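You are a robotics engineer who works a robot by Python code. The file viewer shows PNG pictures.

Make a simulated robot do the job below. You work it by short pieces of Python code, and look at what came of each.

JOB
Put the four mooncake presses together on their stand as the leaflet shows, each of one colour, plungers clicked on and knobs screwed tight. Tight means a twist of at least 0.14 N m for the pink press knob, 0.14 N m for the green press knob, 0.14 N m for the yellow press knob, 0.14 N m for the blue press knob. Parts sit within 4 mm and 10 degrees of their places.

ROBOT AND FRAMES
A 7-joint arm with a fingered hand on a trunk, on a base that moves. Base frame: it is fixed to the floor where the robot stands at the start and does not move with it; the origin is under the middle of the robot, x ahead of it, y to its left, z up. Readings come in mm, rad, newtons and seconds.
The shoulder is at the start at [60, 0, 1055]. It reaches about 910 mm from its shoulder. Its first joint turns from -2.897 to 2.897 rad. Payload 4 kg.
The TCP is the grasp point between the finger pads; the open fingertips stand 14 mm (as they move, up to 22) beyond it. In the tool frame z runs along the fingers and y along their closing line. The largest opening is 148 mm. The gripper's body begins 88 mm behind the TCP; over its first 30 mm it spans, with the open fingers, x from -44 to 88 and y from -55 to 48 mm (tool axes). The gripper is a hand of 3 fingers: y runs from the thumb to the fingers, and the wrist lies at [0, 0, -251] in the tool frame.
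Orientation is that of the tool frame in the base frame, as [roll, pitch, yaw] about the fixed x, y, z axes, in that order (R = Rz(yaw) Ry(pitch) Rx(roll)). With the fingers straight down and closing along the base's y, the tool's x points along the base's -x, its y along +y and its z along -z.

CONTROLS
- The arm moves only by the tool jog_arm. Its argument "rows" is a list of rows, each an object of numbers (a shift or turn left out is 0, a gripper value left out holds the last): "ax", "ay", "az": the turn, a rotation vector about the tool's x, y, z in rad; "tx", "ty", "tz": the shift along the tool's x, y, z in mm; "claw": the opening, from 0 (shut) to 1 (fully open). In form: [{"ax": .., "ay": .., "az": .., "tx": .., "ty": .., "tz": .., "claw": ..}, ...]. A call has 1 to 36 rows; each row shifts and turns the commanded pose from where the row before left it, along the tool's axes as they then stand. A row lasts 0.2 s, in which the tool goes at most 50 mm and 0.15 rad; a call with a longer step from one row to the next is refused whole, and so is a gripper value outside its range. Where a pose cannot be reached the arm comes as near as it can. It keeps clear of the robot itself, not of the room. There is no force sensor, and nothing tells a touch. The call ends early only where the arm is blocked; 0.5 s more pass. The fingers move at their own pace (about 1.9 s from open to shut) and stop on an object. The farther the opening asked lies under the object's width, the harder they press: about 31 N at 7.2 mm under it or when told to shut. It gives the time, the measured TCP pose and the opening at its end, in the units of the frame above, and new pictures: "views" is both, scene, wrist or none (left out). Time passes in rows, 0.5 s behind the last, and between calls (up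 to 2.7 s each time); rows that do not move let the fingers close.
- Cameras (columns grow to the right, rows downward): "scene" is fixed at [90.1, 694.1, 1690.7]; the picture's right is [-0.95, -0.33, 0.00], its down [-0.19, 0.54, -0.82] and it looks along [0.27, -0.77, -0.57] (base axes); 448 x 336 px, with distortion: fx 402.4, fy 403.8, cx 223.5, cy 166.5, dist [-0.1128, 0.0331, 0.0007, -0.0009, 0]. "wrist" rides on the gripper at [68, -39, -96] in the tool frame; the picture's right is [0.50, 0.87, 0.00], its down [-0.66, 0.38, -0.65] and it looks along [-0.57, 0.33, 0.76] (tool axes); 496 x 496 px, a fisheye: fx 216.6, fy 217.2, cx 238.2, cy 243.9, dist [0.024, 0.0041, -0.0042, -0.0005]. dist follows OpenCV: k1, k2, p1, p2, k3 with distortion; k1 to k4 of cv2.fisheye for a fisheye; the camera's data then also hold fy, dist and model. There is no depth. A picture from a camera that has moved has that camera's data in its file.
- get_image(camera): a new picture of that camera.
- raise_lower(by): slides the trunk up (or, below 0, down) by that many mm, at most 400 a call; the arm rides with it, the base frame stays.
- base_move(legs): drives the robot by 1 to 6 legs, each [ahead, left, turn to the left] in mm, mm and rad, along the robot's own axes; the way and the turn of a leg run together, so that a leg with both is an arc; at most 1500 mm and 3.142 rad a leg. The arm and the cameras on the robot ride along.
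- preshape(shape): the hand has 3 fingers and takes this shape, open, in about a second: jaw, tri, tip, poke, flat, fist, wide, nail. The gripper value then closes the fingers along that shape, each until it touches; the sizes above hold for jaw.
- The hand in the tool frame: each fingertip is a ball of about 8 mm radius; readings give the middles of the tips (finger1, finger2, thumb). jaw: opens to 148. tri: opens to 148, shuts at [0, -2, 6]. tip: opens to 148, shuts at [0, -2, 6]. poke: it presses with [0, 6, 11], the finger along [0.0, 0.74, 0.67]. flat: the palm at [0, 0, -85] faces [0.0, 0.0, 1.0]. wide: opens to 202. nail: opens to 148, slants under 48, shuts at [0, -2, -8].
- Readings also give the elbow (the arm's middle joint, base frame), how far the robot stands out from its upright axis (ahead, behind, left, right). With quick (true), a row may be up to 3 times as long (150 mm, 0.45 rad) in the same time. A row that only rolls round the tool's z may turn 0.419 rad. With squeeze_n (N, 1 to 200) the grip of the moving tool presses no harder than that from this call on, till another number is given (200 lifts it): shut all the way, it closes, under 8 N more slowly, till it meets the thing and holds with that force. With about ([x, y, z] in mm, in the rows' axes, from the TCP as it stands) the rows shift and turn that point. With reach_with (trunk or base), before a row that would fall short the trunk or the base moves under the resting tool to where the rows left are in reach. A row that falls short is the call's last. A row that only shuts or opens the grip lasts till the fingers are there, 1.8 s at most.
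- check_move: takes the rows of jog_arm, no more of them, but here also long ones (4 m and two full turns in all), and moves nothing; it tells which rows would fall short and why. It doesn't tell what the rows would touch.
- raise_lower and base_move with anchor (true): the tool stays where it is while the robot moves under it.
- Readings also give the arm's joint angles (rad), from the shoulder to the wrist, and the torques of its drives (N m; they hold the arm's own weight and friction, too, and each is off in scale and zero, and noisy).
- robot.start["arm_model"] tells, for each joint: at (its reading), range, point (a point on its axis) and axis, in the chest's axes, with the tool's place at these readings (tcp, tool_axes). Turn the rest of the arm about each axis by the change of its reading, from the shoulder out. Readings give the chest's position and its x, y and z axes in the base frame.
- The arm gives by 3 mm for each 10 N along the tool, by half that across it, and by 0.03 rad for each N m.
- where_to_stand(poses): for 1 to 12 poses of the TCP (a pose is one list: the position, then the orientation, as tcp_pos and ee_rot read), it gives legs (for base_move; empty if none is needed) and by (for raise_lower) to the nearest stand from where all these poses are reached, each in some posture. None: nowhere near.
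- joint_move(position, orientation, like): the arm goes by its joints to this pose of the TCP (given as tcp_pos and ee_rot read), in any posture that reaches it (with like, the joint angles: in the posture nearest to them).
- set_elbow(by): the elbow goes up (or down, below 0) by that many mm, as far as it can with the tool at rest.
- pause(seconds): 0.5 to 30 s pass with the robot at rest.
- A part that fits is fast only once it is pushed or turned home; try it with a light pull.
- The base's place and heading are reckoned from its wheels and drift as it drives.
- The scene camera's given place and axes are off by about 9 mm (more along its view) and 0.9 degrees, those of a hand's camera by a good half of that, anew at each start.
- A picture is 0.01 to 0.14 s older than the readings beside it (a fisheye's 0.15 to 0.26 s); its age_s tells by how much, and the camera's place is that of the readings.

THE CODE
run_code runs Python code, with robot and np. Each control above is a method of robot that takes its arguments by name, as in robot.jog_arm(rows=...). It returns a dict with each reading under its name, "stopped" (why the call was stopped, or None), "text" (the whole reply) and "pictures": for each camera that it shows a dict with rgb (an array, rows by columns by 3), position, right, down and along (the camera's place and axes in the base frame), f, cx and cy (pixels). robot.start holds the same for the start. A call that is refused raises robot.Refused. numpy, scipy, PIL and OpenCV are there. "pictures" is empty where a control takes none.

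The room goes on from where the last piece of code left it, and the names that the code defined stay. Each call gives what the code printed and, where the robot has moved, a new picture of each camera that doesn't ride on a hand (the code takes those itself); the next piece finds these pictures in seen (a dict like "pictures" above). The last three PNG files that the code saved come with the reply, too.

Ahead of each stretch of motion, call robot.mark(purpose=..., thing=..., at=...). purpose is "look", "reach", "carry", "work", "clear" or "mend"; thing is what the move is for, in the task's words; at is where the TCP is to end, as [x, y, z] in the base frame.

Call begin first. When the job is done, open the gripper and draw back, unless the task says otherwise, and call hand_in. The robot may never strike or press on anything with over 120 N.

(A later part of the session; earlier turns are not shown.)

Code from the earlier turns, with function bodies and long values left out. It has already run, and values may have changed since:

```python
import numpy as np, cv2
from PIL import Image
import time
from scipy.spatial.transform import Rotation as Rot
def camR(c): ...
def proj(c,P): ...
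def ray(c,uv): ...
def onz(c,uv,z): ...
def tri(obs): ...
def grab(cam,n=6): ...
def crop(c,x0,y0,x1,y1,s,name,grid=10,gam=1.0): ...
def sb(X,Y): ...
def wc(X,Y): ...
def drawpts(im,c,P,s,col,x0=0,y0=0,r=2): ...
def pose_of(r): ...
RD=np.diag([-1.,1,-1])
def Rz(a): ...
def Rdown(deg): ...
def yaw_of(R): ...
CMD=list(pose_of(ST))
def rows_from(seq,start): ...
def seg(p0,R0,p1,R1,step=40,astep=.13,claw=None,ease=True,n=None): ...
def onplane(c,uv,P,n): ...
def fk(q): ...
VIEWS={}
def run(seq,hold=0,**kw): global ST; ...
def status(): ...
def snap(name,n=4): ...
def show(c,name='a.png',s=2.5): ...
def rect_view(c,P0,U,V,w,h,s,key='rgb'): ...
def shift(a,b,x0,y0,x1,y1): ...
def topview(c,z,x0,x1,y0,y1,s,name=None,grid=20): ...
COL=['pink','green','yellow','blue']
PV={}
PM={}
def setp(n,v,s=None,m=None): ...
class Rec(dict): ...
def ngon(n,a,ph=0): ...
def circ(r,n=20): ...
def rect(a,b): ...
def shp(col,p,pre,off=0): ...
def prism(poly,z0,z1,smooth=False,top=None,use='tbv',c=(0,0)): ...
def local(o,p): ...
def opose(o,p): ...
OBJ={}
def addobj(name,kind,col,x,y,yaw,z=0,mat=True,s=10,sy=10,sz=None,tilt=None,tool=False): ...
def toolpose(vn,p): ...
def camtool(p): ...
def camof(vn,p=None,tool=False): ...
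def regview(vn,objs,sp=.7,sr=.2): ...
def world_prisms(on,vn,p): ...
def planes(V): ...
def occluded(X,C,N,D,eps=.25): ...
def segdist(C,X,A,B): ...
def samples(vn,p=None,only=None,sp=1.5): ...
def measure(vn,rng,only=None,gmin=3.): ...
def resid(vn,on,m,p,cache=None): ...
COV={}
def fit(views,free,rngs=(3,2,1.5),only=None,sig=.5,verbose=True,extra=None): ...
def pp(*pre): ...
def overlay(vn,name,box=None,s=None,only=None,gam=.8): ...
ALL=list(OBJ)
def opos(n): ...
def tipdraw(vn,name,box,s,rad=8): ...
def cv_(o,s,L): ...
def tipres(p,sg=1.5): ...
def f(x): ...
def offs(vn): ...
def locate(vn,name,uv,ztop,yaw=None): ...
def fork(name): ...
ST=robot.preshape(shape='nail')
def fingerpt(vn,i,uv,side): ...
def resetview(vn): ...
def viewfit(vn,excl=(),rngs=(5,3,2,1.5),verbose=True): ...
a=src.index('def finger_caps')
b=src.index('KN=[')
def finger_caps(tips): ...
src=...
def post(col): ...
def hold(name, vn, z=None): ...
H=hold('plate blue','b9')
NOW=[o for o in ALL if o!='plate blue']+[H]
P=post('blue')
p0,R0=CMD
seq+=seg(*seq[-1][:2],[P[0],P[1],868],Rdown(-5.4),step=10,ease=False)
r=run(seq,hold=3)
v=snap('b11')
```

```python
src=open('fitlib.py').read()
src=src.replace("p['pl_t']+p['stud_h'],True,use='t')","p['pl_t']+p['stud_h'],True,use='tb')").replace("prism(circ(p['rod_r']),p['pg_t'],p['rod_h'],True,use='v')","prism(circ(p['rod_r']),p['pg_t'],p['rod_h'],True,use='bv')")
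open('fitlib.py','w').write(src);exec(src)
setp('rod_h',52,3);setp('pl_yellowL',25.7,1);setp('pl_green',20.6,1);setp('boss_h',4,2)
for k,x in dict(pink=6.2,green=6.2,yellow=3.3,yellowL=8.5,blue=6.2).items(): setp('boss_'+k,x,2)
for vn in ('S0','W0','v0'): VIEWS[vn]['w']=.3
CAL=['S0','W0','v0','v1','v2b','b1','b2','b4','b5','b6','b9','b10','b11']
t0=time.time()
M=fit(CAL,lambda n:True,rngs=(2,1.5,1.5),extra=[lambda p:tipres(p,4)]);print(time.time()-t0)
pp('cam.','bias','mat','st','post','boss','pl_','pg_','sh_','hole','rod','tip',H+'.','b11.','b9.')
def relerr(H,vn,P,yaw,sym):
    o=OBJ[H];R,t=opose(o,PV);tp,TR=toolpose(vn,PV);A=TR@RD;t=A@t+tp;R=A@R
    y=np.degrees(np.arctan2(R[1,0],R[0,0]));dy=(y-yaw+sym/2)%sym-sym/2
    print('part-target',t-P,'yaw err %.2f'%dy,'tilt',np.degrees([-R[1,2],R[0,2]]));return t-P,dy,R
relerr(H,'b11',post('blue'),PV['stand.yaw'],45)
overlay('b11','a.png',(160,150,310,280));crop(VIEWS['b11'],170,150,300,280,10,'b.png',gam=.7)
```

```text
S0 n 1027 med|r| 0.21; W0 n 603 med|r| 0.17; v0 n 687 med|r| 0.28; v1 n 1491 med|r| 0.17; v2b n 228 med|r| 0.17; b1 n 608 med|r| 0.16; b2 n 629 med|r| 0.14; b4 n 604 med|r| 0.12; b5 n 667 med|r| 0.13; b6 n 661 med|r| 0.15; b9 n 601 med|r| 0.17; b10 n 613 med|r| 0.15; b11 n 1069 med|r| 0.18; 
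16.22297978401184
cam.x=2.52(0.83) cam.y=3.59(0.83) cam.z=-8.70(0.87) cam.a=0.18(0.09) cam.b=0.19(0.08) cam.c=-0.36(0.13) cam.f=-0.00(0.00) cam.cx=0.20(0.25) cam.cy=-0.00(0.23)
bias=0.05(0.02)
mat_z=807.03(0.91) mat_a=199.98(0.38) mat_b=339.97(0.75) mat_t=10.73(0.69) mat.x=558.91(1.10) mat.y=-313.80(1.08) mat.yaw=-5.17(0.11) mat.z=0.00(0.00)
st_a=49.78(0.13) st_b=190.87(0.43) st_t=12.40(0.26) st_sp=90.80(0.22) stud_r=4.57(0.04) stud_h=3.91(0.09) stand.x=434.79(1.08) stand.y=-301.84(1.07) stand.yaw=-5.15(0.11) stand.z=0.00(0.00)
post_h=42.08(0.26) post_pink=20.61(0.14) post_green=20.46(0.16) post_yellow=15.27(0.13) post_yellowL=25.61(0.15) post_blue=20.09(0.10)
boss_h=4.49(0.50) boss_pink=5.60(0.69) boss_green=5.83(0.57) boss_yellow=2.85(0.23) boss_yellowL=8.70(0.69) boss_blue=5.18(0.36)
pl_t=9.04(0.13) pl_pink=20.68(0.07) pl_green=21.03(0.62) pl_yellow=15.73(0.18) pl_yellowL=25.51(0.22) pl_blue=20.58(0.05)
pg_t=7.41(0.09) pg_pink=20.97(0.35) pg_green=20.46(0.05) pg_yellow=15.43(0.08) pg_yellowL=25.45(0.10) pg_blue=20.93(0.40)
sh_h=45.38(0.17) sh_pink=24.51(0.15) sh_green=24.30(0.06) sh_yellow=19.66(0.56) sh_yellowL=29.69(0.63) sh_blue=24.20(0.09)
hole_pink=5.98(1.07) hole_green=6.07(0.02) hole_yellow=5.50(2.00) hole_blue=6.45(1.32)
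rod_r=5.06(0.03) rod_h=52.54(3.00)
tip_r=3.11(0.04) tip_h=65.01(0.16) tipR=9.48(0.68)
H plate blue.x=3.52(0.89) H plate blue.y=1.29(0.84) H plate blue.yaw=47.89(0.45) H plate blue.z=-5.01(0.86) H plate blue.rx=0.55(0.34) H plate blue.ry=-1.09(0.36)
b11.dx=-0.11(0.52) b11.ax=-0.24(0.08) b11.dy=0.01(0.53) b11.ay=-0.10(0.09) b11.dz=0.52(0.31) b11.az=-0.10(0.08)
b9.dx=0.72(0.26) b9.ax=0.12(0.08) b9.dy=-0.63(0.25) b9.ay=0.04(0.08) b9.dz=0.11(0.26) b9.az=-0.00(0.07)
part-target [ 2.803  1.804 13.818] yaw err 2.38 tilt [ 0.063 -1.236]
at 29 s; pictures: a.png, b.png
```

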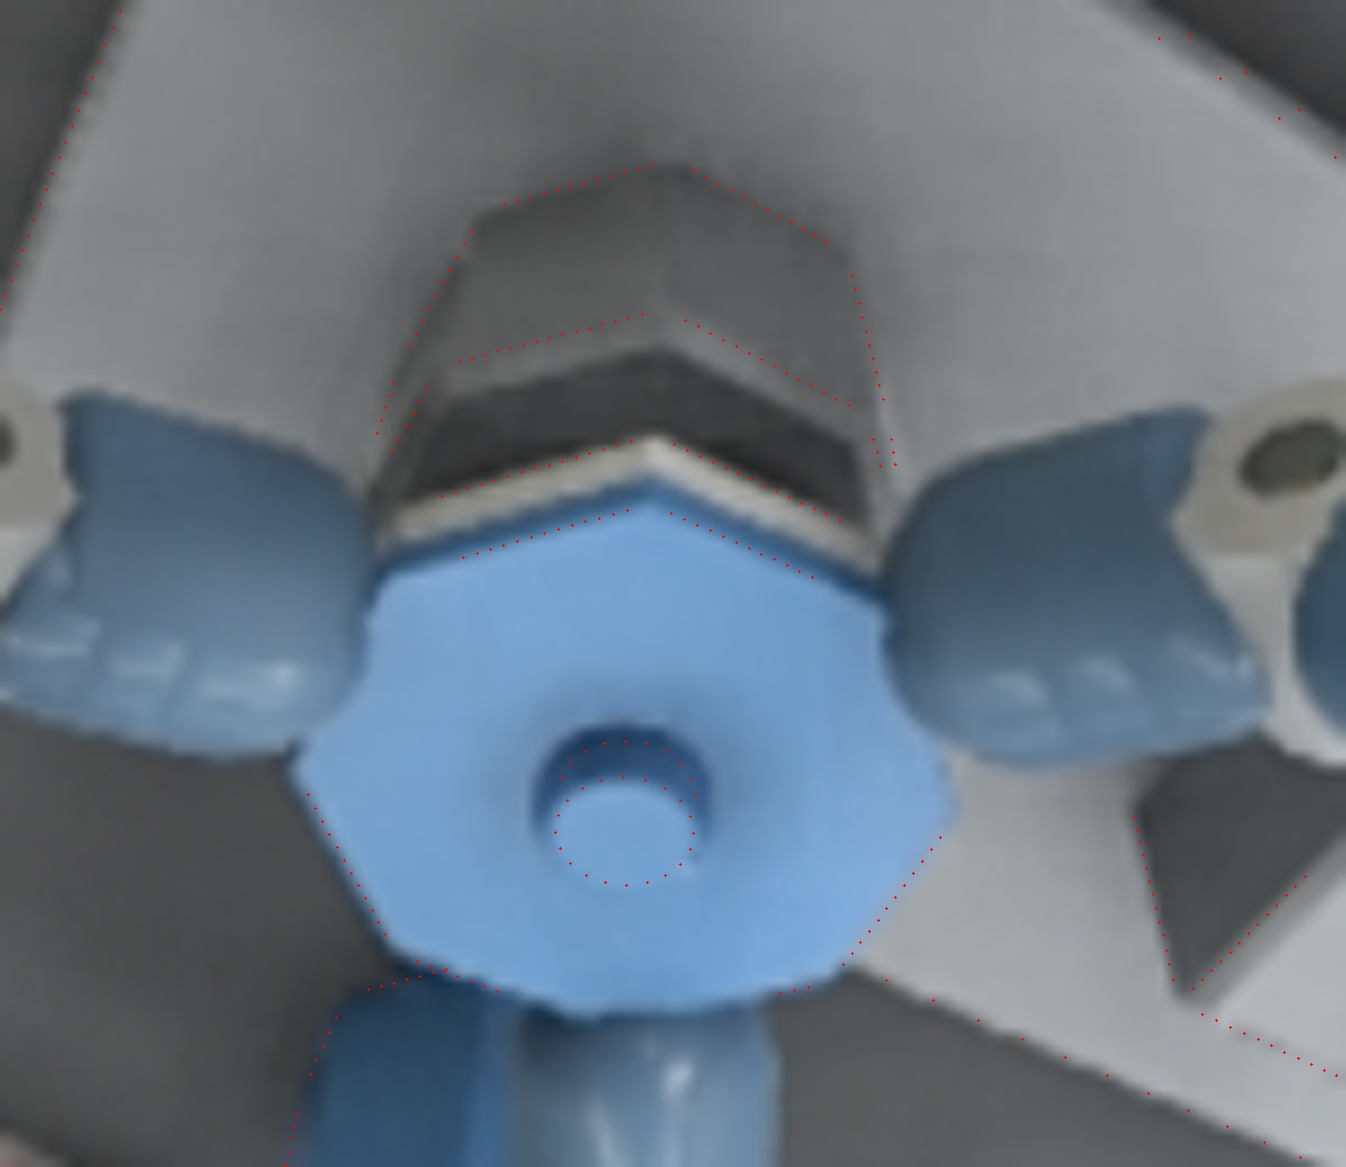

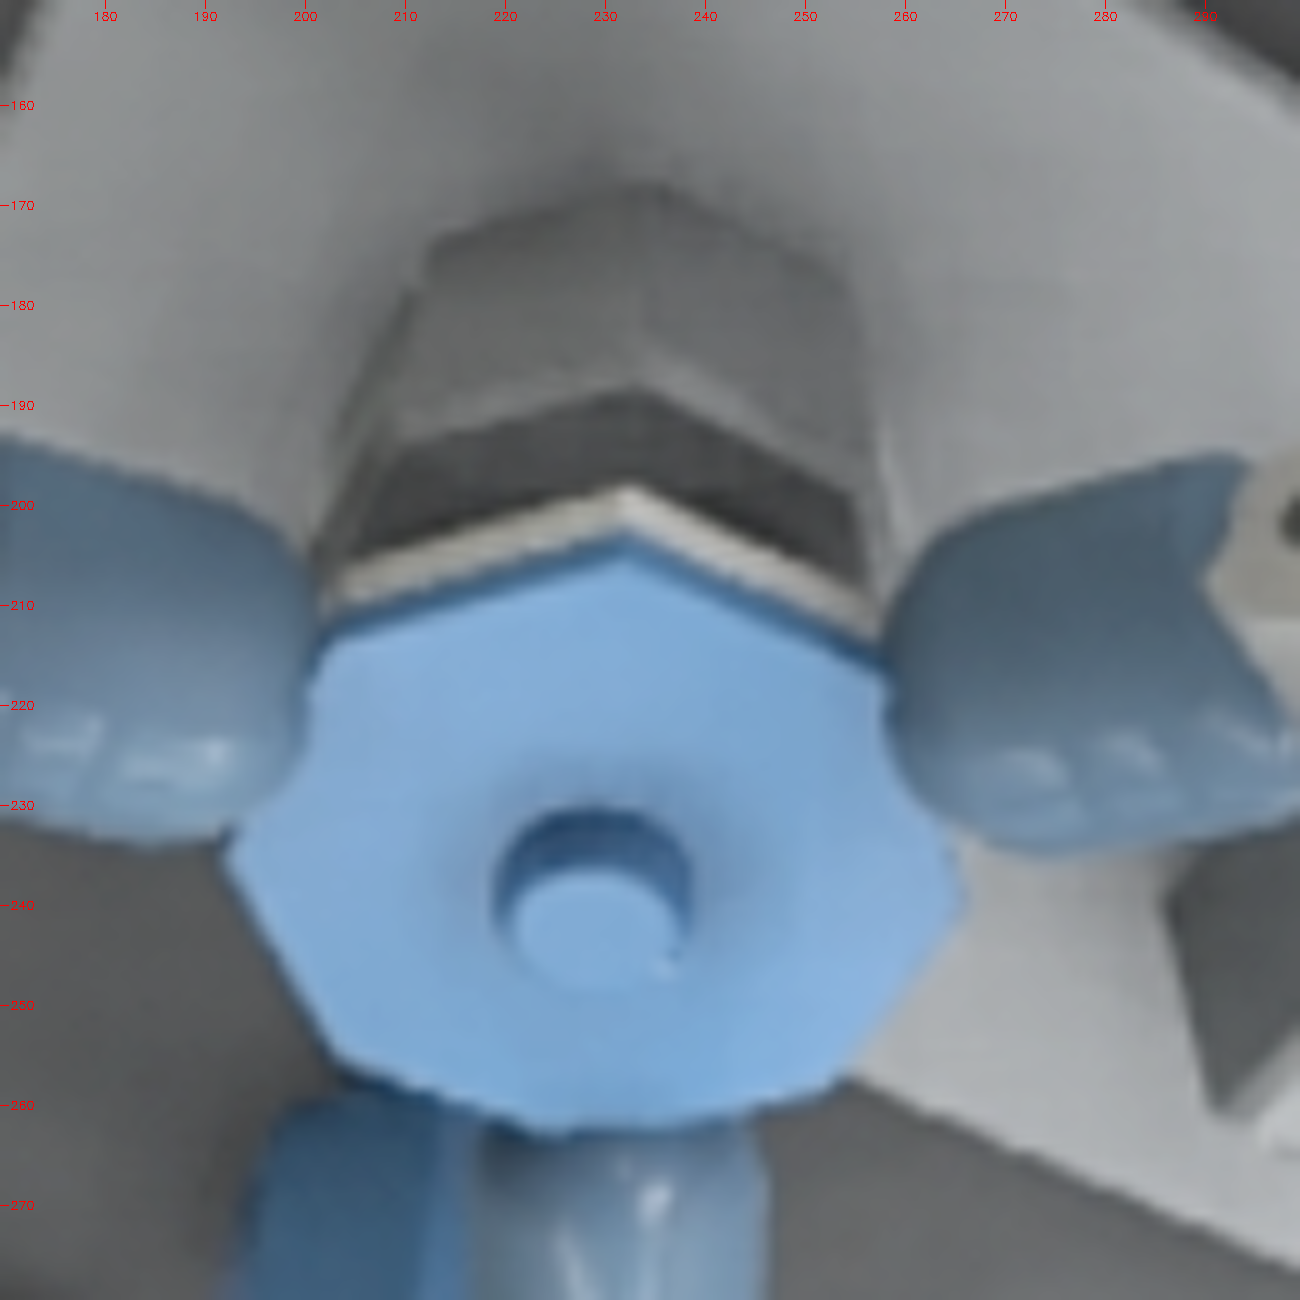

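```python
src=open('fitlib.py').read()
src=src.replace("""L.append(prism(shp(cc,p,'post'),p['st_t'],p['post_h'],c=cen))""","""L.append(prism(shp(cc,p,'post'),p['st_t'],p['post_h']-p['post_ch'],c=cen))
            L.append(prism(shp(cc,p,'post'),p['post_h']-p['post_ch'],p['post_h'],top=shp(cc,p,'post',-p['post_ci']),c=cen,use='t'))""")
src=src.replace("L=[prism(rect(p['st_a'],p['st_b']),0,p['st_t'])]","L=[prism(rect(p['st_a'],p['st_b']),0,p['st_t']-p['st_ch'],use='T'),prism(rect(p['st_a'],p['st_b']),p['st_t']-p['st_ch'],p['st_t'],top=rect(p['st_a']-p['st_ch'],p['st_b']-p['st_ch']),use='T')]")
src=src.replace("prism(circ(p['stud_r']),p['pl_t'],p['pl_t']+p['stud_h'],True,use='tb')","prism(circ(p['stud_rb']),p['pl_t'],p['pl_t']+p['stud_h'],True,top=circ(p['stud_r']),use='tb')")
src=src.replace("return [prism(shp(c,p,'sh'),0,p['sh_h']),","return [prism(shp(c,p,'sh'),0,p['sh_h']-p['sh_ch']),prism(shp(c,p,'sh'),p['sh_h']-p['sh_ch'],p['sh_h'],top=shp(c,p,'sh',-p['sh_ch']),use='t'),")
src=src.replace("prism(rect(p['mat_a'],p['mat_b']),-p['mat_t'],0,use='TB')","prism(rect(p['mat_a'],p['mat_b']),-p['mat_t'],p['mat_dz'],use='TB')")
open('fitlib.py','w').write(src);exec(src)
setp('post_ch',1.5,.4);setp('post_ci',1.5,.4);setp('st_ch',1,.5);setp('stud_rb',5.3,1);setp('sh_ch',.8,.4);setp('mat_dz',-.5,1.);setp('post_h',43,3);setp('sh_h',46,2)
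for k in ('pink','green','blue'): setp('post_'+k,20.5,1)
M=fit(CAL,lambda n:True,rngs=(2,1.5,1.2,1.2),extra=[lambda p:tipres(p,4)])
pp('cam.','bias','mat','st','post','boss','pl_','pg_','sh_','hole','rod','tip',H+'.','b11.','b9.')
relerr(H,'b11',post('blue'),PV['stand.yaw'],45)
overlay('b11','a.png',(160,150,330,280));overlay('v1','b.png',(205,35,470,180))
```

```text
S0 n 970 med|r| 0.14; W0 n 591 med|r| 0.17; v0 n 658 med|r| 0.20; v1 n 1750 med|r| 0.17; v2b n 238 med|r| 0.12; b1 n 670 med|r| 0.16; b2 n 749 med|r| 0.17; b4 n 692 med|r| 0.13; b5 n 849 med|r| 0.14; b6 n 844 med|r| 0.15; b9 n 783 med|r| 0.17; b10 n 789 med|r| 0.18; b11 n 1080 med|r| 0.13; 
cam.x=2.48(0.83) cam.y=3.73(0.83) cam.z=-8.83(0.87) cam.a=0.23(0.09) cam.b=0.18(0.08) cam.c=-0.32(0.13) cam.f=0.00(0.00) cam.cx=0.18(0.25) cam.cy=0.25(0.23)
bias=0.07(0.02)
mat_z=806.71(0.92) mat_a=200.74(0.40) mat_b=341.51(0.76) mat_t=9.17(0.71) mat.x=559.64(1.11) mat.y=-313.51(1.07) mat.yaw=-5.16(0.11) mat.z=0.00(0.00) mat_dz=-1.79(0.27)
st_a=49.70(0.17) st_b=190.20(0.44) st_t=13.57(0.33) st_sp=90.36(0.23) stud_r=4.57(0.05) stud_h=3.94(0.10) stand.x=434.74(1.08) stand.y=-302.36(1.07) stand.yaw=-5.10(0.12) stand.z=0.00(0.00) st_ch=0.73(0.32) stud_rb=6.16(0.05)
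post_h=44.46(0.28) post_pink=20.43(0.15) post_green=20.35(0.15) post_yellow=15.40(0.13) post_yellowL=25.44(0.14) post_blue=20.34(0.11) post_ch=1.71(0.18) post_ci=1.61(0.10)
boss_h=3.28(0.55) boss_pink=6.05(0.95) boss_green=5.82(0.66) boss_yellow=2.82(0.25) boss_yellowL=8.64(0.75) boss_blue=5.18(0.45)
pl_t=9.01(0.13) pl_pink=20.63(0.07) pl_green=20.87(0.61) pl_yellow=15.70(0.18) pl_yellowL=25.51(0.22) pl_blue=20.58(0.05)
pg_t=7.36(0.10) pg_pink=20.98(0.35) pg_green=20.48(0.05) pg_yellow=15.42(0.09) pg_yellowL=25.43(0.10) pg_blue=20.95(0.42)
sh_h=46.26(0.17) sh_pink=24.57(0.15) sh_green=24.37(0.06) sh_yellow=19.84(0.49) sh_yellowL=29.75(0.57) sh_blue=24.37(0.09) sh_ch=0.87(0.02)
hole_pink=6.05(1.09) hole_green=6.23(0.02) hole_yellow=5.50(2.00) hole_blue=5.91(0.63)
rod_r=5.07(0.03) rod_h=52.27(3.00)
tip_r=3.07(0.04) tip_h=65.07(0.16) tipR=9.49(0.68)
H plate blue.x=3.56(0.89) H plate blue.y=1.27(0.84) H plate blue.yaw=47.85(0.47) H plate blue.z=-5.06(0.86) H plate blue.rx=0.52(0.36) H plate blue.ry=-0.94(0.38)
b11.dx=-0.08(0.52) b11.ax=-0.11(0.08) b11.dy=0.01(0.54) b11.ay=-0.11(0.09) b11.dz=0.55(0.31) b11.az=-0.06(0.08)
b9.dx=0.63(0.26) b9.ax=0.12(0.08) b9.dy=-0.66(0.25) b9.ay=0.07(0.08) b9.dz=-0.02(0.27) b9.az=-0.00(0.07)
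part-target [ 2.766  1.67  11.743] yaw err 2.33 tilt [ 0.182 -1.09 ]
at 29 s; pictures: a.png, b.png
```

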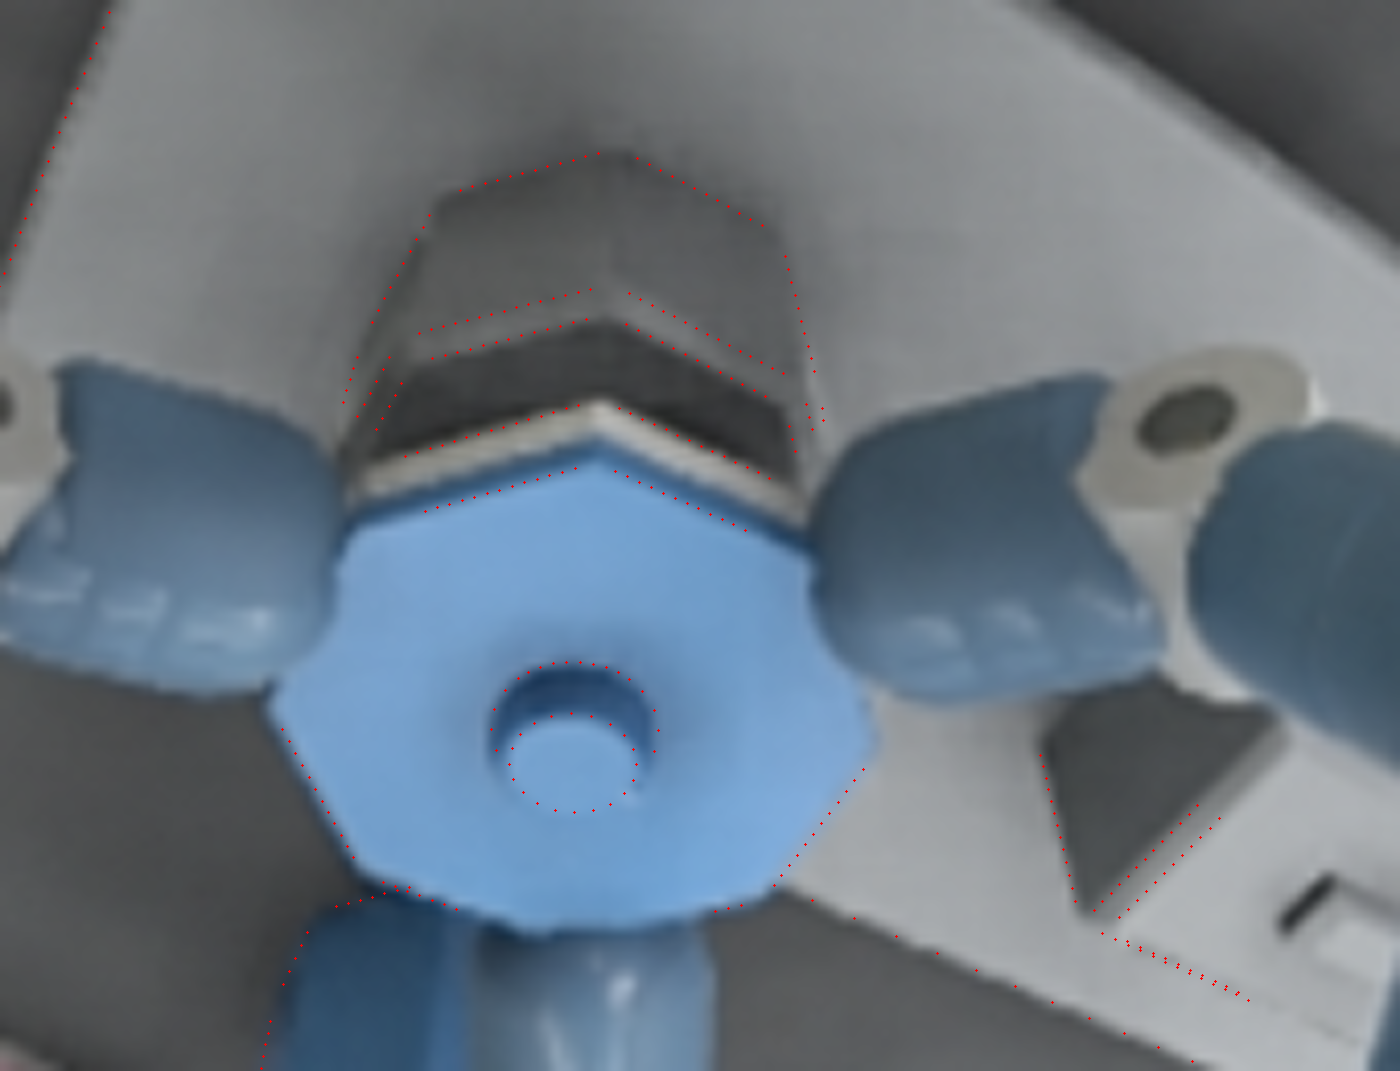

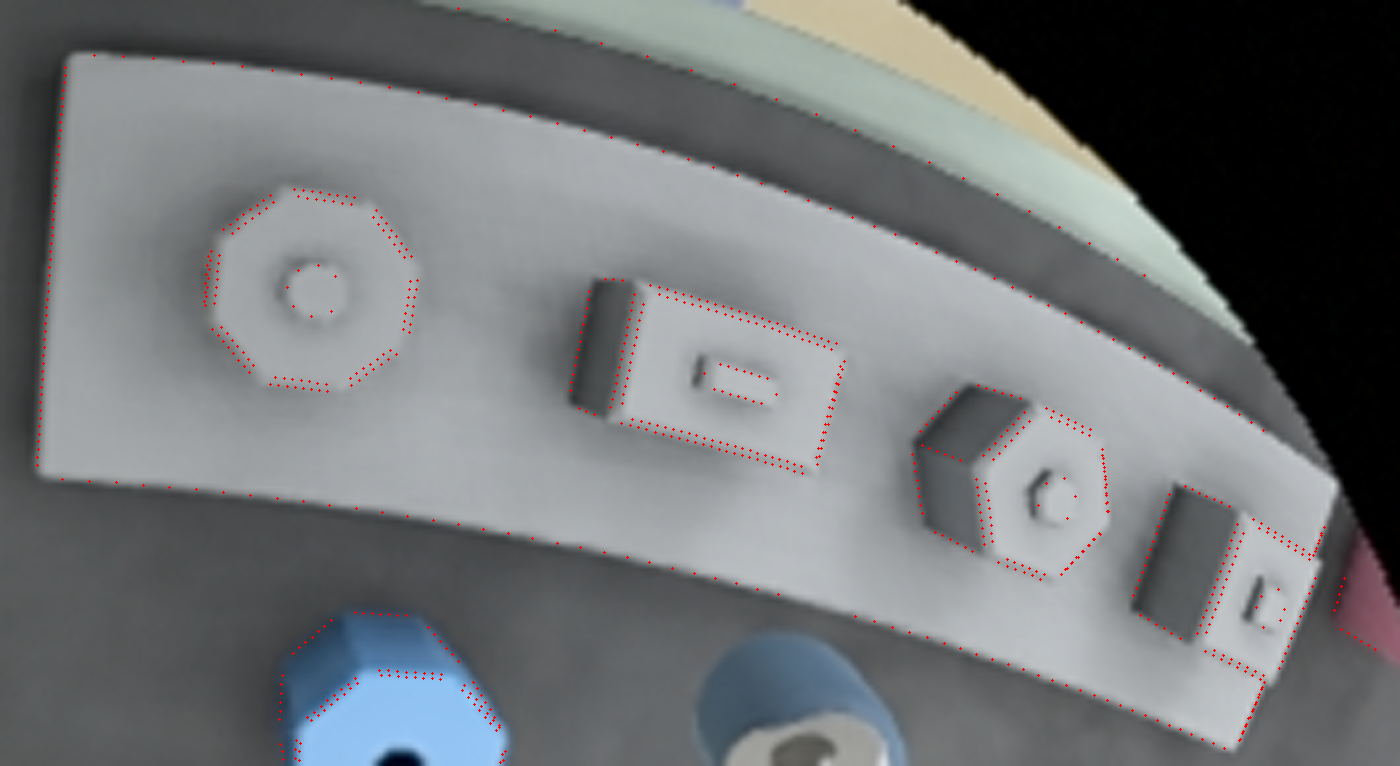

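```python
def aligned(H,vn,P,yaw,sym,dz,tilt=0.):
    e,dy,R=relerr(H,vn,P,yaw,sym);tp,TR=toolpose(vn,PV);cp,cR=VIEWS[vn]['cmd'];pt=P+e
    Q=Rz(np.radians(-dy))
    if tilt:
        ax=np.cross(R[:,2],[0,0,1.]);Q=Q@Rot.from_rotvec(ax*tilt).as_matrix()
    newtp=P+[0,0,dz]+Q@(tp-pt)
    return cp+(newtp-tp),Q@cR
def look(vn,H=None,n=4,excl=()):
    snap(vn,n);regview(vn,NOW);viewfit(vn,excl,rngs=(4,2.5,1.5,1.2))
    if H: fit([vn],[H+'.'],rngs=(3,2,1.2),only=[H]);pp(H+'.')
p,R=aligned(H,'b11',post('blue'),PV['stand.yaw'],45,5.5)
r=run(seg(*CMD,p,R,n=2,ease=False),hold=2)
look('b12',H);relerr(H,'b12',post('blue'),PV['stand.yaw'],45);overlay('b12','a.png',(160,150,330,280))
```

```text
part-target [ 2.766  1.67  11.743] yaw err 2.33 tilt [ 0.182 -1.09 ]
t 30.2 tcp [ 420.3 -437.9  861.8] err [0.116 1.334 0.043] yaw -7.48 rerr [-0.049 -0.109  0.247] w 38.8 q [-0.222, 0.326, -0.651, 2.33, 0.363, 0.578, -2.154] tau [-0.23, -8.07, 0.0, -3.24, -0.17, 0.11, 0.11] chest [58.7, -319.8, 1055.5]
b12 n 991 med|r| 0.13; 
b12 n 124 med|r| 0.11; 
H plate blue.x=3.62(0.23) H plate blue.y=1.28(0.13) H plate blue.yaw=47.79(0.59) H plate blue.z=-5.06(0.27) H plate blue.rx=0.72(0.42) H plate blue.ry=-0.72(0.41)
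part-target [ 0.96  -0.251  5.906] yaw err 0.30 tilt [ 0.415 -0.811]
at 30 s; pictures: scene, a.png
```

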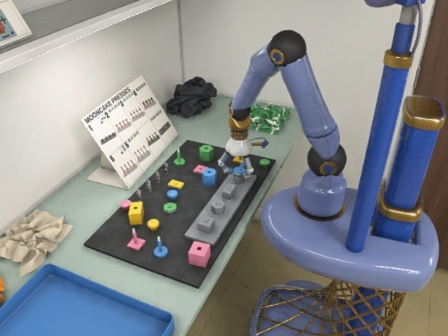

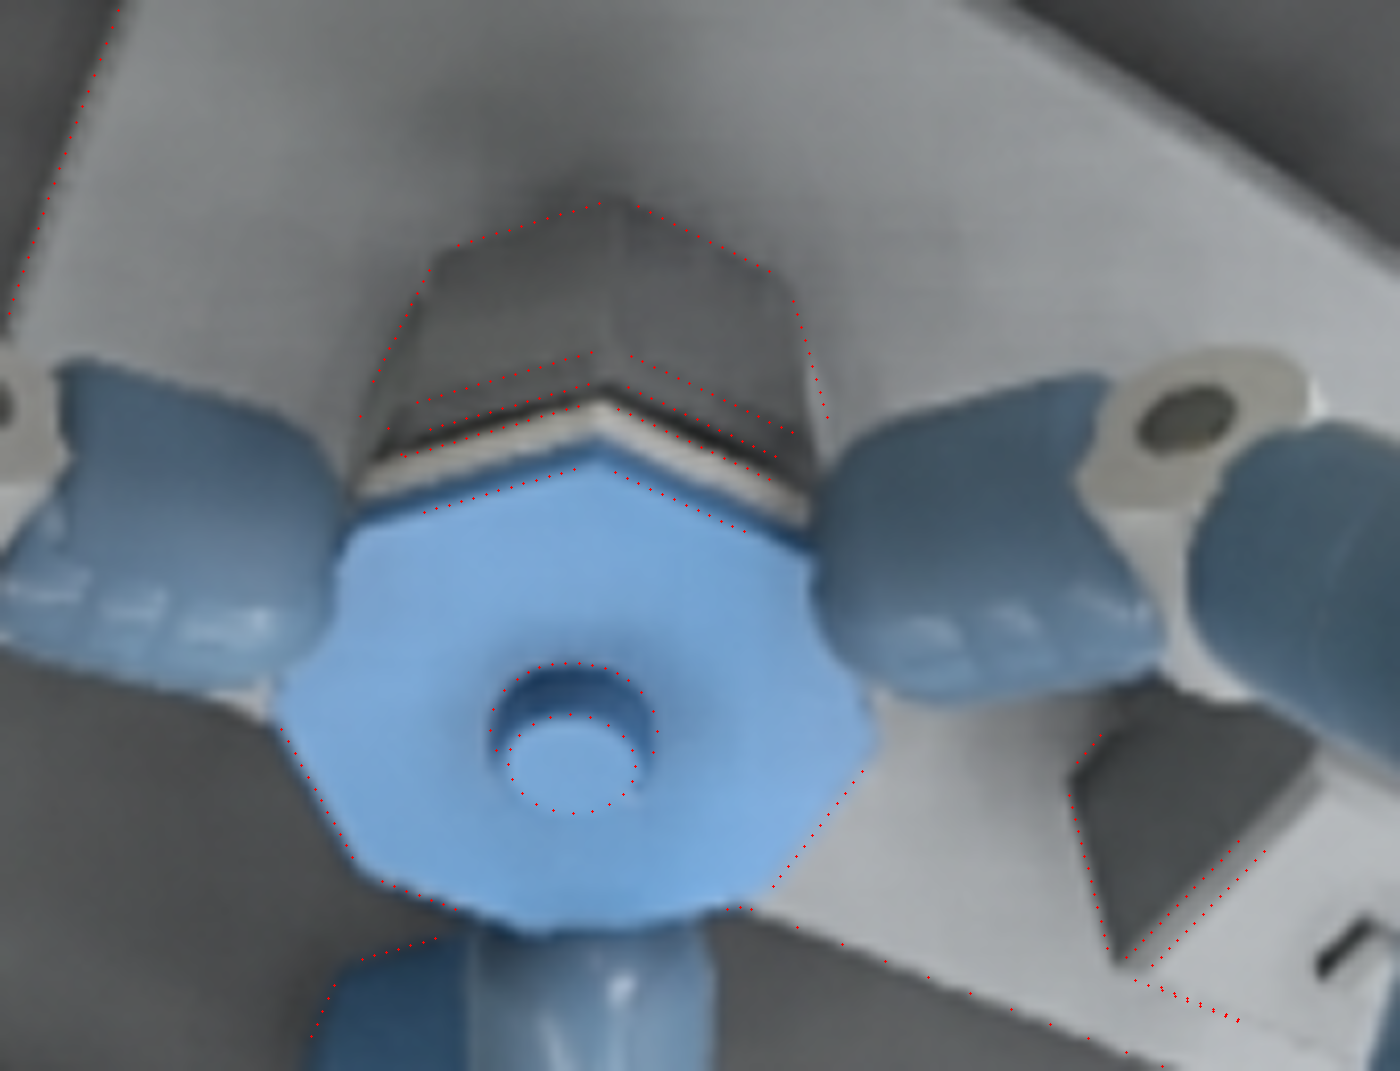

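```python
p,R=aligned(H,'b12',post('blue'),PV['stand.yaw'],45,-.3)
mid=np.array([p[0],p[1],CMD[0][2]-1.5])
r=run([(mid,R,None)]+seg(mid,R,p,R,n=2,ease=False),hold=2);print(r['fingertips'])
look('b13',H);relerr(H,'b13',post('blue'),PV['stand.yaw'],45);overlay('b13','a.png',(160,150,330,280))
```

```text
part-target [ 0.96  -0.251  5.906] yaw err 0.30 tilt [ 0.415 -0.811]
t 31.3 tcp [ 420.6 -437.   856.5] err [1.381 1.962 0.949] yaw -7.94 rerr [-0.163 -0.093  0.093] w 38.8 q [-0.209, 0.34, -0.639, 2.334, 0.38, 0.562, -2.161] tau [0.11, -8.52, -0.16, -3.09, -0.16, 0.04, 0.07] chest [58.7, -319.8, 1055.5]
[[24.0, 13.8, -8.9], [-22.9, 13.1, -9.8], [0.8, -27.4, -7.6]]
b13 n 965 med|r| 0.15; 
b13 n 124 med|r| 0.15; 
H plate blue.x=3.64(0.24) H plate blue.y=1.35(0.14) H plate blue.yaw=47.85(0.61) H plate blue.z=-5.08(0.29) H plate blue.rx=0.93(0.44) H plate blue.ry=-0.55(0.42)
part-target [1.029 0.002 0.522] yaw err -0.13 tilt [ 0.616 -0.61 ]
at 31 s; pictures: scene, a.png
```

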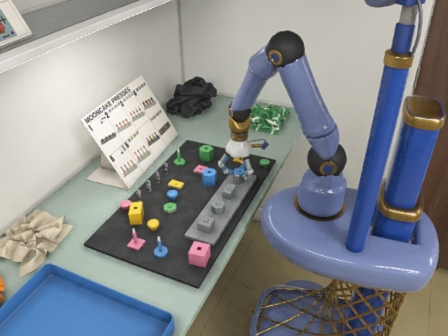

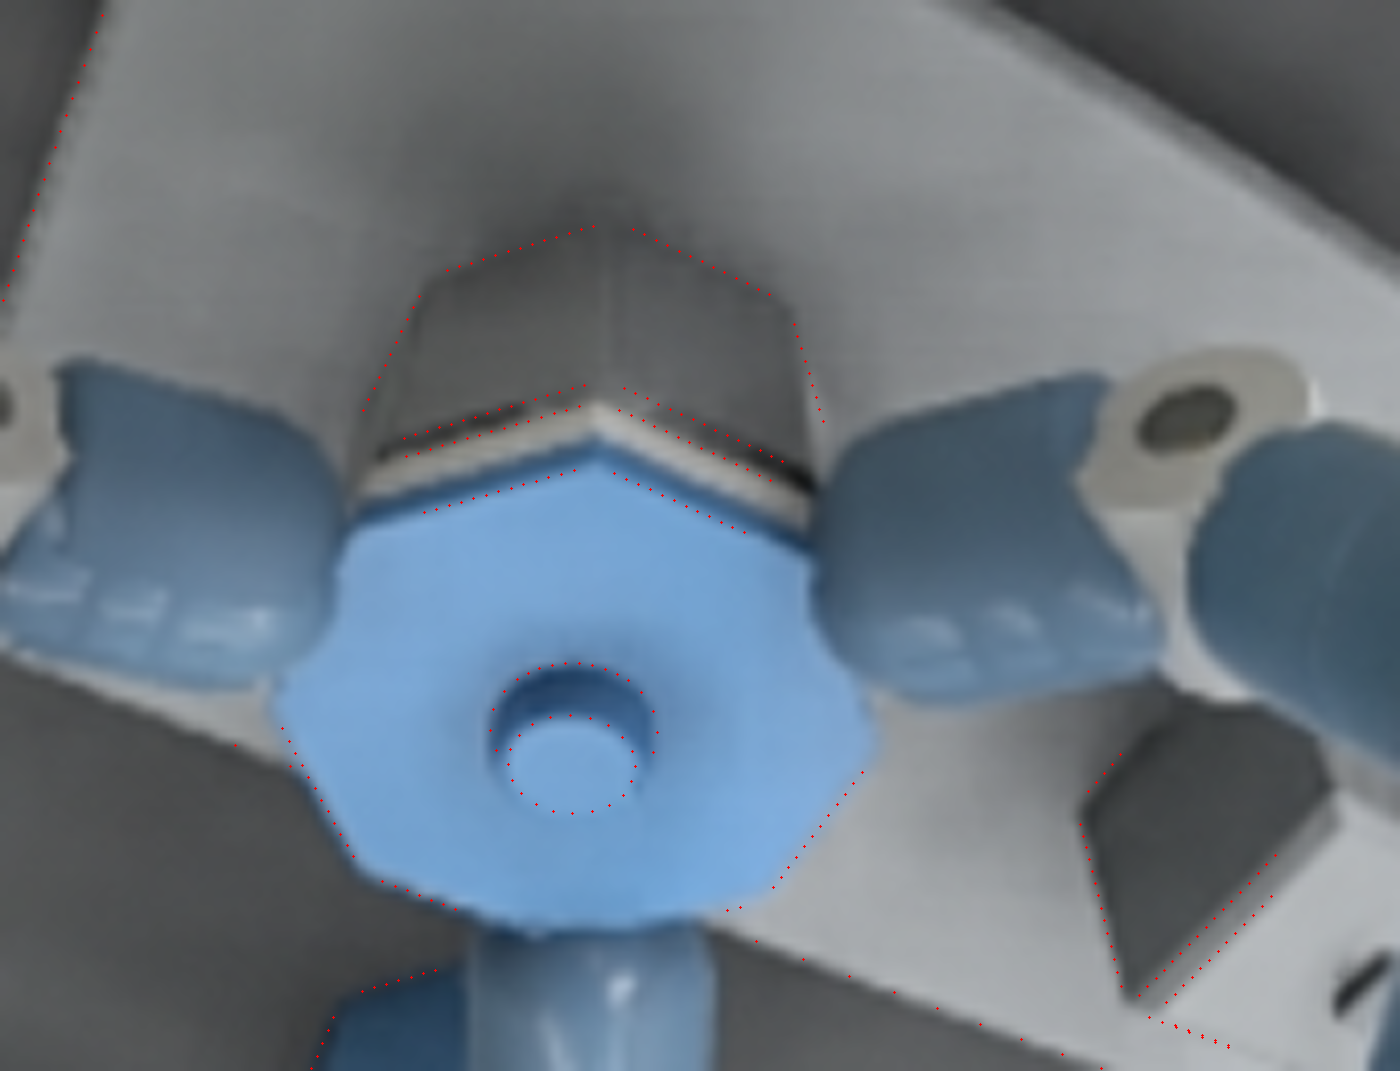

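```python
r=run([(CMD[0]+[-1.1,0,-.9],CMD[1],None)],hold=1)
look('b14',H);relerr(H,'b14',post('blue'),PV['stand.yaw'],45)
```

```text
t 31.8 tcp [ 419.6 -438.5  856.4] err [1.481 0.462 1.749] yaw -7.94 rerr [-0.163 -0.093  0.093] w 39.6 q [-0.209, 0.34, -0.639, 2.337, 0.38, 0.559, -2.164] tau [0.91, -8.03, -0.37, -2.32, -0.34, 0.16, 0.08] chest [58.9, -319.7, 1055.5]
b14 n 961 med|r| 0.14; 
b14 n 124 med|r| 0.13; 
H plate blue.x=4.04(0.23) H plate blue.y=1.44(0.13) H plate blue.yaw=47.04(0.61) H plate blue.z=-4.97(0.28) H plate blue.rx=0.60(0.45) H plate blue.ry=-2.21(0.41)
part-target [ 0.796 -0.019  0.493] yaw err -0.92 tilt [ 0.06  -2.258]
at 32 s; pictures: scene
```

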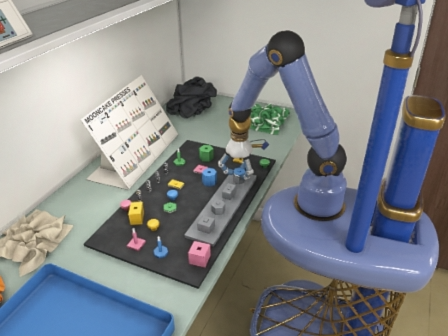

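```python
def tips_for(r,nail=False):
    z=np.interp(r,[8,28,33.6,36.4,45,80],[-8.5,-8.2,-6,-3,3,6.4]) if nail else 5.6
    return np.array([[.866*r,.5*r,z],[-.866*r,.5*r,z],[0,-r,z]])
def clearance(p,R,tips,excl=(),objs=None):
    caps=[(A,B,r-2.5) for A,B,r in finger_caps(tips)]+[(np.array([30,-17,-105.]),np.array([72,-38,-104.]),18),(np.array([0,0,-135.]),np.array([0,0,-134.]),50)]
    pts=np.vstack([A+(B-A)*np.linspace(0,1,10)[:,None] for A,B,r in caps]);rad=np.repeat([c[2] for c in caps],10);X=pts@R.T+p;res=[]
    for on in (objs or NOW):
        if on in excl or on=='mat' or OBJ[on]['tool']: continue
        best=1e9
        for q in world_prisms(on,None,PV):
            V=q['V'];n=len(V)//2;poly=V[:n,:2].astype(np.float32)
            if np.linalg.norm(V[0,:2]-p[:2])>400: continue
            dh=np.array([max(0,-cv2.pointPolygonTest(poly,(float(x),float(y)),True)) for x,y in X[:,:2]])
            dv=np.maximum(0,np.maximum(X[:,2]-V[:,2].max(),V[:,2].min()-X[:,2]));best=min(best,(np.hypot(dh,dv)-rad).min())
        res.append((round(float(best),1),on))
    return sorted(res)[:2]
for name,sym in (('plate pink',90),('plate green',60),('plate yellow',180)):
    t=opos(name);print(name,t,PV[name+'.yaw'],COV.get(name+'.yaw'))
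    base=PV[name+'.yaw']+(90 if name=='plate green' else 0)
    for k in range(-6,4):
        y=base+k*sym
        if -215<y<110: print('  yaw %.1f'%y,clearance(np.array([t[0],t[1],815]),Rdown(y),tips_for(38,True),[name]))
print(ST['text'])
```

```text
plate pink [ 584.925 -470.736  806.709] -6.803319900613185 0.188531741961112
  yaw -186.8 [(27.4, 'shell green'), (27.8, 'shell blue')]
  yaw -96.8 [(-0.8, 'shell green'), (16.0, 'shell blue')]
  yaw -6.8 [(-9.6, 'shell blue'), (-0.7, 'shell green')]
  yaw 83.2 [(-0.8, 'shell blue'), (22.7, 'shell green')]
plate green [ 603.089 -230.854  806.709] 4.1005221871250885 8.073119861580919
  yaw -205.9 [(-10.5, 'knob blue'), (30.0, 'shell yellow')]
  yaw -145.9 [(5.6, 'knob blue'), (31.5, 'shell yellow')]
  yaw -85.9 [(-10.5, 'knob blue'), (30.0, 'shell yellow')]
  yaw -25.9 [(5.6, 'knob blue'), (31.5, 'shell yellow')]
  yaw 34.1 [(-10.5, 'knob blue'), (30.0, 'shell yellow')]
  yaw 94.1 [(5.6, 'knob blue'), (31.5, 'shell yellow')]
plate yellow [ 636.939 -355.027  806.709] 82.91864503038812 0.6756598744361368
  yaw -97.1 [(27.7, 'spring 1'), (30.5, 'spring 3')]
  yaw 82.9 [(-5.6, 'knob blue'), (0.9, 'spring 2')]
t: 31.8
tcp_pos: [419.6, -438.5, 856.4]
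ee_rot: [-3.139, 0.002, 3.003]
grip_width: 39.6
shape: nail
fingertips: [[24.0, 13.8, -8.9], [-22.9, 13.1, -9.8], [0.8, -27.4, -7.6]]
joint angles: [-0.209, 0.34, -0.639, 2.337, 0.38, 0.559, -2.164]
joint torques: [0.91, -8.03, -0.37, -2.32, -0.34, 0.16, 0.08]
elbow: [262.3, -313.5, 1362.8]
joints allow a turn about the tool's z of: [5.934, -2.269]
trunk travel left (down, up): [-490.0, 100.0]
robot x, y, heading: [57.8, -318.1, 0.002]
stands out: [436.0, 316.0, 316.0, 309.0]
chest position: [58.9, -319.7, 1055.5]
chest axes: [[1.0, -0.0036, -0.0002], [0.0036, 1.0, -0.0001], [0.0002, 0.0001, 1.0]]
at 32 s; pictures: none, as the robot has not moved
```

```python
def smooth_path(pts,step=40,astep=.13,claws=None,rad=25):
    # pts: list of (p,R); corners are rounded; rows are spaced by step with a soft start and stop
    P=[np.array(p,float) for p,R in pts];dense=[P[0]]
    for i in range(1,len(P)-1):
        a,b,c=P[i-1],P[i],P[i+1];d1=min(rad,np.linalg.norm(b-a)*.5);d2=min(rad,np.linalg.norm(c-b)*.5)
        A=b+(a-b)/np.linalg.norm(a-b)*d1;C=b+(c-b)/np.linalg.norm(c-b)*d2
        dense+=[(1-u)**2*A+2*u*(1-u)*b+u*u*C for u in np.linspace(0,1,8)]
    dense=np.array(dense+[P[-1]]);s=np.r_[0,np.cumsum(np.linalg.norm(np.diff(dense,axis=0),axis=1))]
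    return dense,s
def travel(p1,yaw1,zc,claw=None,step=42,slow0=0,slow1=0,R1=None,rad=25):
    # up to the height zc, across while turning, down to p1
    p0,R0=CMD;p1=np.array(p1,float);R1=Rdown(yaw1) if R1 is None else R1
    pts=[p0]
    if zc-p0[2]>3: pts.append(np.array([p0[0],p0[1],zc]))
    if zc-p1[2]>3: pts.append(np.array([p1[0],p1[1],zc]))
    pts.append(p1)
    dense,s=smooth_path([(p,None) for p in pts],rad=rad);L=s[-1]
    y0=yaw_of(R0);y0+=360*round((YAW[0]-y0)/360);dy=yaw1-y0
    s0=max(0,zc-p0[2]-12);s1=L-max(0,zc-p1[2]-12)
    u=np.linspace(0,L,600);f=np.clip((u-s0)/max(s1-s0,1e-6),0,1)
    vmax=np.minimum(step,np.minimum((9 if slow0 else 16)+.45*u,14+.6*(L-u)))
    cost=np.maximum(np.diff(u)/vmax[1:],np.abs(np.diff(f)*np.radians(dy))/.135);T=np.r_[0,np.cumsum(cost)];n=int(np.ceil(T[-1]))
    E0=R0@Rdown(y0).T;E1=R1@Rdown(yaw1).T;seq=[]
    for t in np.linspace(0,T[-1],n+1)[1:]:
        uu=np.interp(t,T,u);ff=np.interp(uu,u,f);p=np.array([np.interp(uu,s,dense[:,k]) for k in range(3)])
        E=Rot.from_rotvec(Rot.from_matrix(E0).as_rotvec()*(1-ff)+Rot.from_matrix(E1).as_rotvec()*ff).as_matrix()
        seq.append((p,E@Rdown(y0+dy*ff),claw if ff>0 else None))
    YAW[0]=yaw1
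    return seq
YAW=[-8.]
def placed(name,H,P,yaw,sz=.5):
    # the part now rests in the world at P
    fork(name);o=OBJ[name];addobj(name,o['kind'],o['col'],P[0],P[1],yaw,z=P[2]-PV['mat_z'],s=1,sy=3,sz=sz)
    if H in NOW: NOW.remove(H)
    if name not in NOW: NOW.append(name)
robot.mark(purpose='clear',thing='blue plate',at=[420,-438,885])
r=run([(CMD[0]+[0.8,0,1],CMD[1],.41),(CMD[0]+[0.8,0,2],CMD[1],None)],hold=0)
placed('plate blue',H,post('blue'),PV['stand.yaw'])
robot.mark(purpose='reach',thing='green plate',at=[603,-231,812])
t=opos('plate green')
r=run(travel([t[0],t[1]-1,862],-26,890),hold=2);print(r['fingertips'])
look('g1',excl=['plate green']);overlay('g1','a.png')
```

```text
t 32.7 tcp [ 418.8 -438.2  856.9] err [-0.119  0.762  0.249] yaw -7.94 rerr [-0.163 -0.093  0.093] w 47.3 q [-0.211, 0.339, -0.641, 2.337, 0.379, 0.562, -2.161] tau [0.02, -8.45, 0.04, -3.07, -0.1, 0.13, 0.09] chest [58.7, -319.8, 1055.5]
t 35.3 tcp [ 601.9 -230.7  861.7] err [-1.189  1.154 -0.3  ] yaw -25.82 rerr [ 0.082 -0.04   0.183] w 60.8 q [-0.607, 0.714, -0.585, 1.682, 0.482, 0.892, -1.295] tau [0.07, -14.38, -1.49, -3.98, -0.08, 0.1, 0.07] chest [58.7, -319.8, 1055.7]
[[33.2, 19.2, -0.3], [-32.9, 18.4, -0.9], [-0.7, -37.8, -1.6]]
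g1 n 697 med|r| 0.27;
at 35 s; pictures: scene, a.png
```

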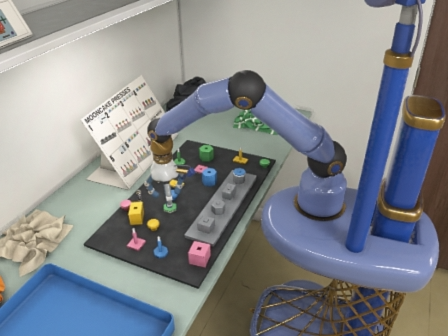

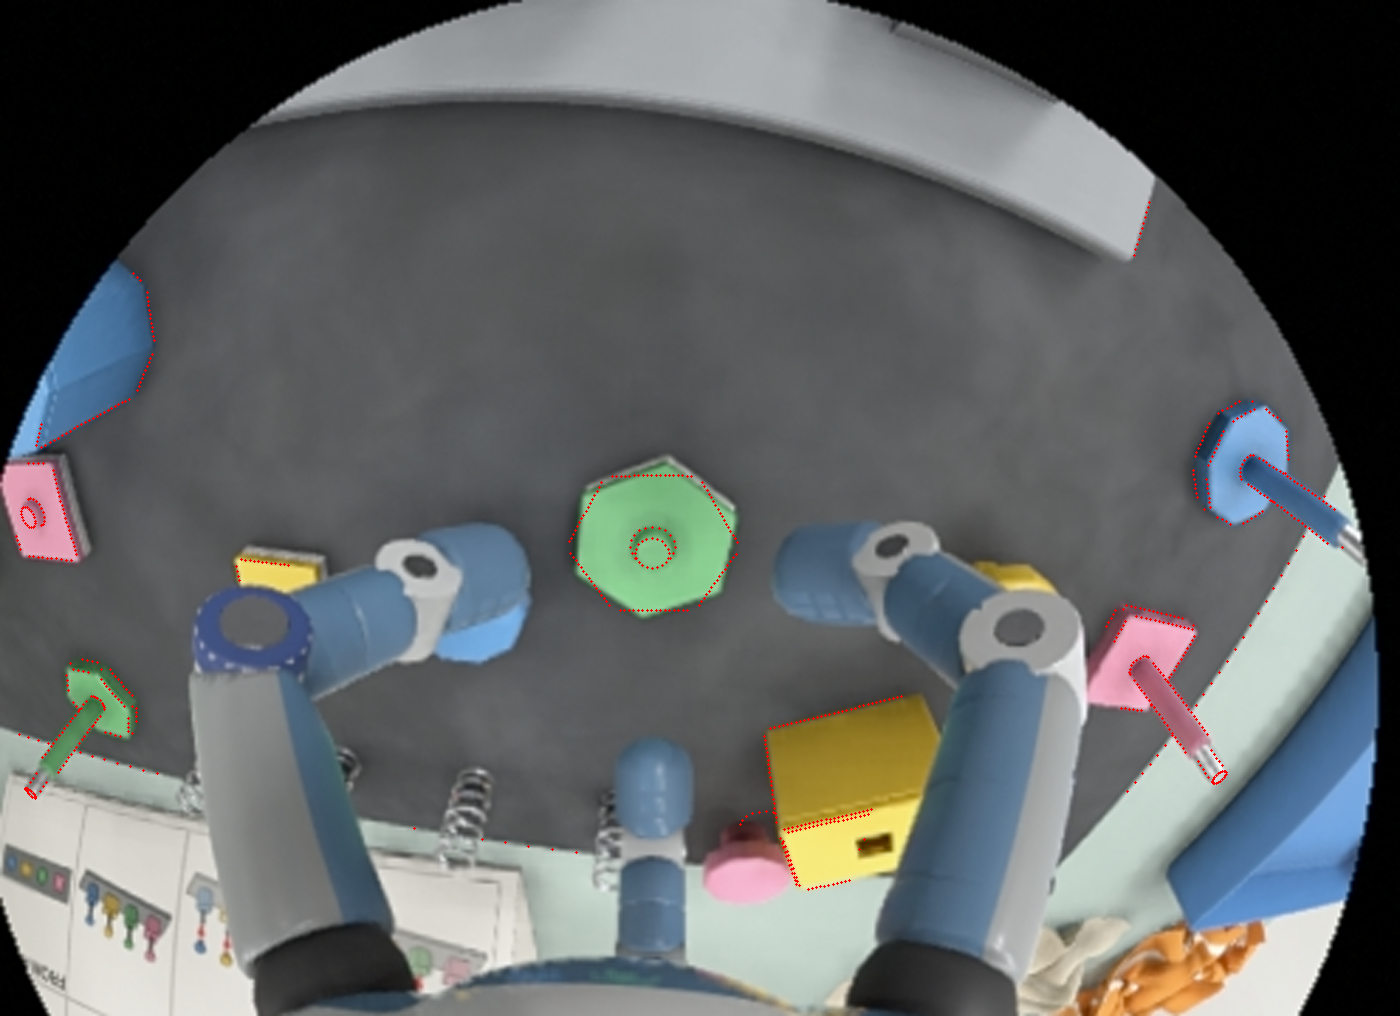

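```python
def yawscan(vn,name,yaws):
    best=[];keep={n:PV[n] for n in PV if n.startswith(name+'.')}
    for y in yaws:
        PV.update(keep);setp(name+'.yaw',y,15)
        M=fit([vn],[name+'.'],rngs=(3,2),only=[name],verbose=False);m=M[vn][name]
        best.append((float(np.mean(np.where(m['w']>0,np.minimum(np.abs(m['r']),1.),1.))),{n:PV[n] for n in keep}))
    best.sort(key=lambda b:b[0]);PV.update(best[0][1]);PM[name+'.yaw']=PV[name+'.yaw'];print([round(b[0],2) for b in best]);pp(name+'.')
yawscan('g1','plate green',range(-30,30,10))
a=VIEWS['b11']['rgb'][30:100,55:125];b=VIEWS['b11']['rgb'][305:355,245:300];c=VIEWS['g1']['rgb'][280:330,240:295];d=VIEWS['v2b']['rgb'][90:140,420:470];e=VIEWS['v1']['rgb'][25:70,120:170];f_=VIEWS['v1']['rgb'][210:248,396:434]
def tile(L,name,h=480,gam=.75,cols=3):
    L=[cv2.resize((255*(x/255.)**gam).astype(np.uint8),(h,int(h*x.shape[0]/x.shape[1])),interpolation=cv2.INTER_CUBIC) for x in L];H_=max(x.shape[0] for x in L)
    L=[np.pad(x,((0,H_-x.shape[0]),(0,0),(0,0))) for x in L];L+=[L[0]*0]*(-len(L)%cols)
    Image.fromarray(np.vstack([np.hstack(L[i:i+cols]) for i in range(0,len(L),cols)])).save(name)
tile([a,b,c,d,e,f_],'a.png')
```

```text
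[0.4, 0.41, 0.53, 0.54, 0.58, 0.58]
plate green.x=602.60(0.07) plate green.y=-230.47(0.06) plate green.yaw=24.77(0.51) plate green.z=0.00(0.00)
at 35 s; pictures: a.png
```

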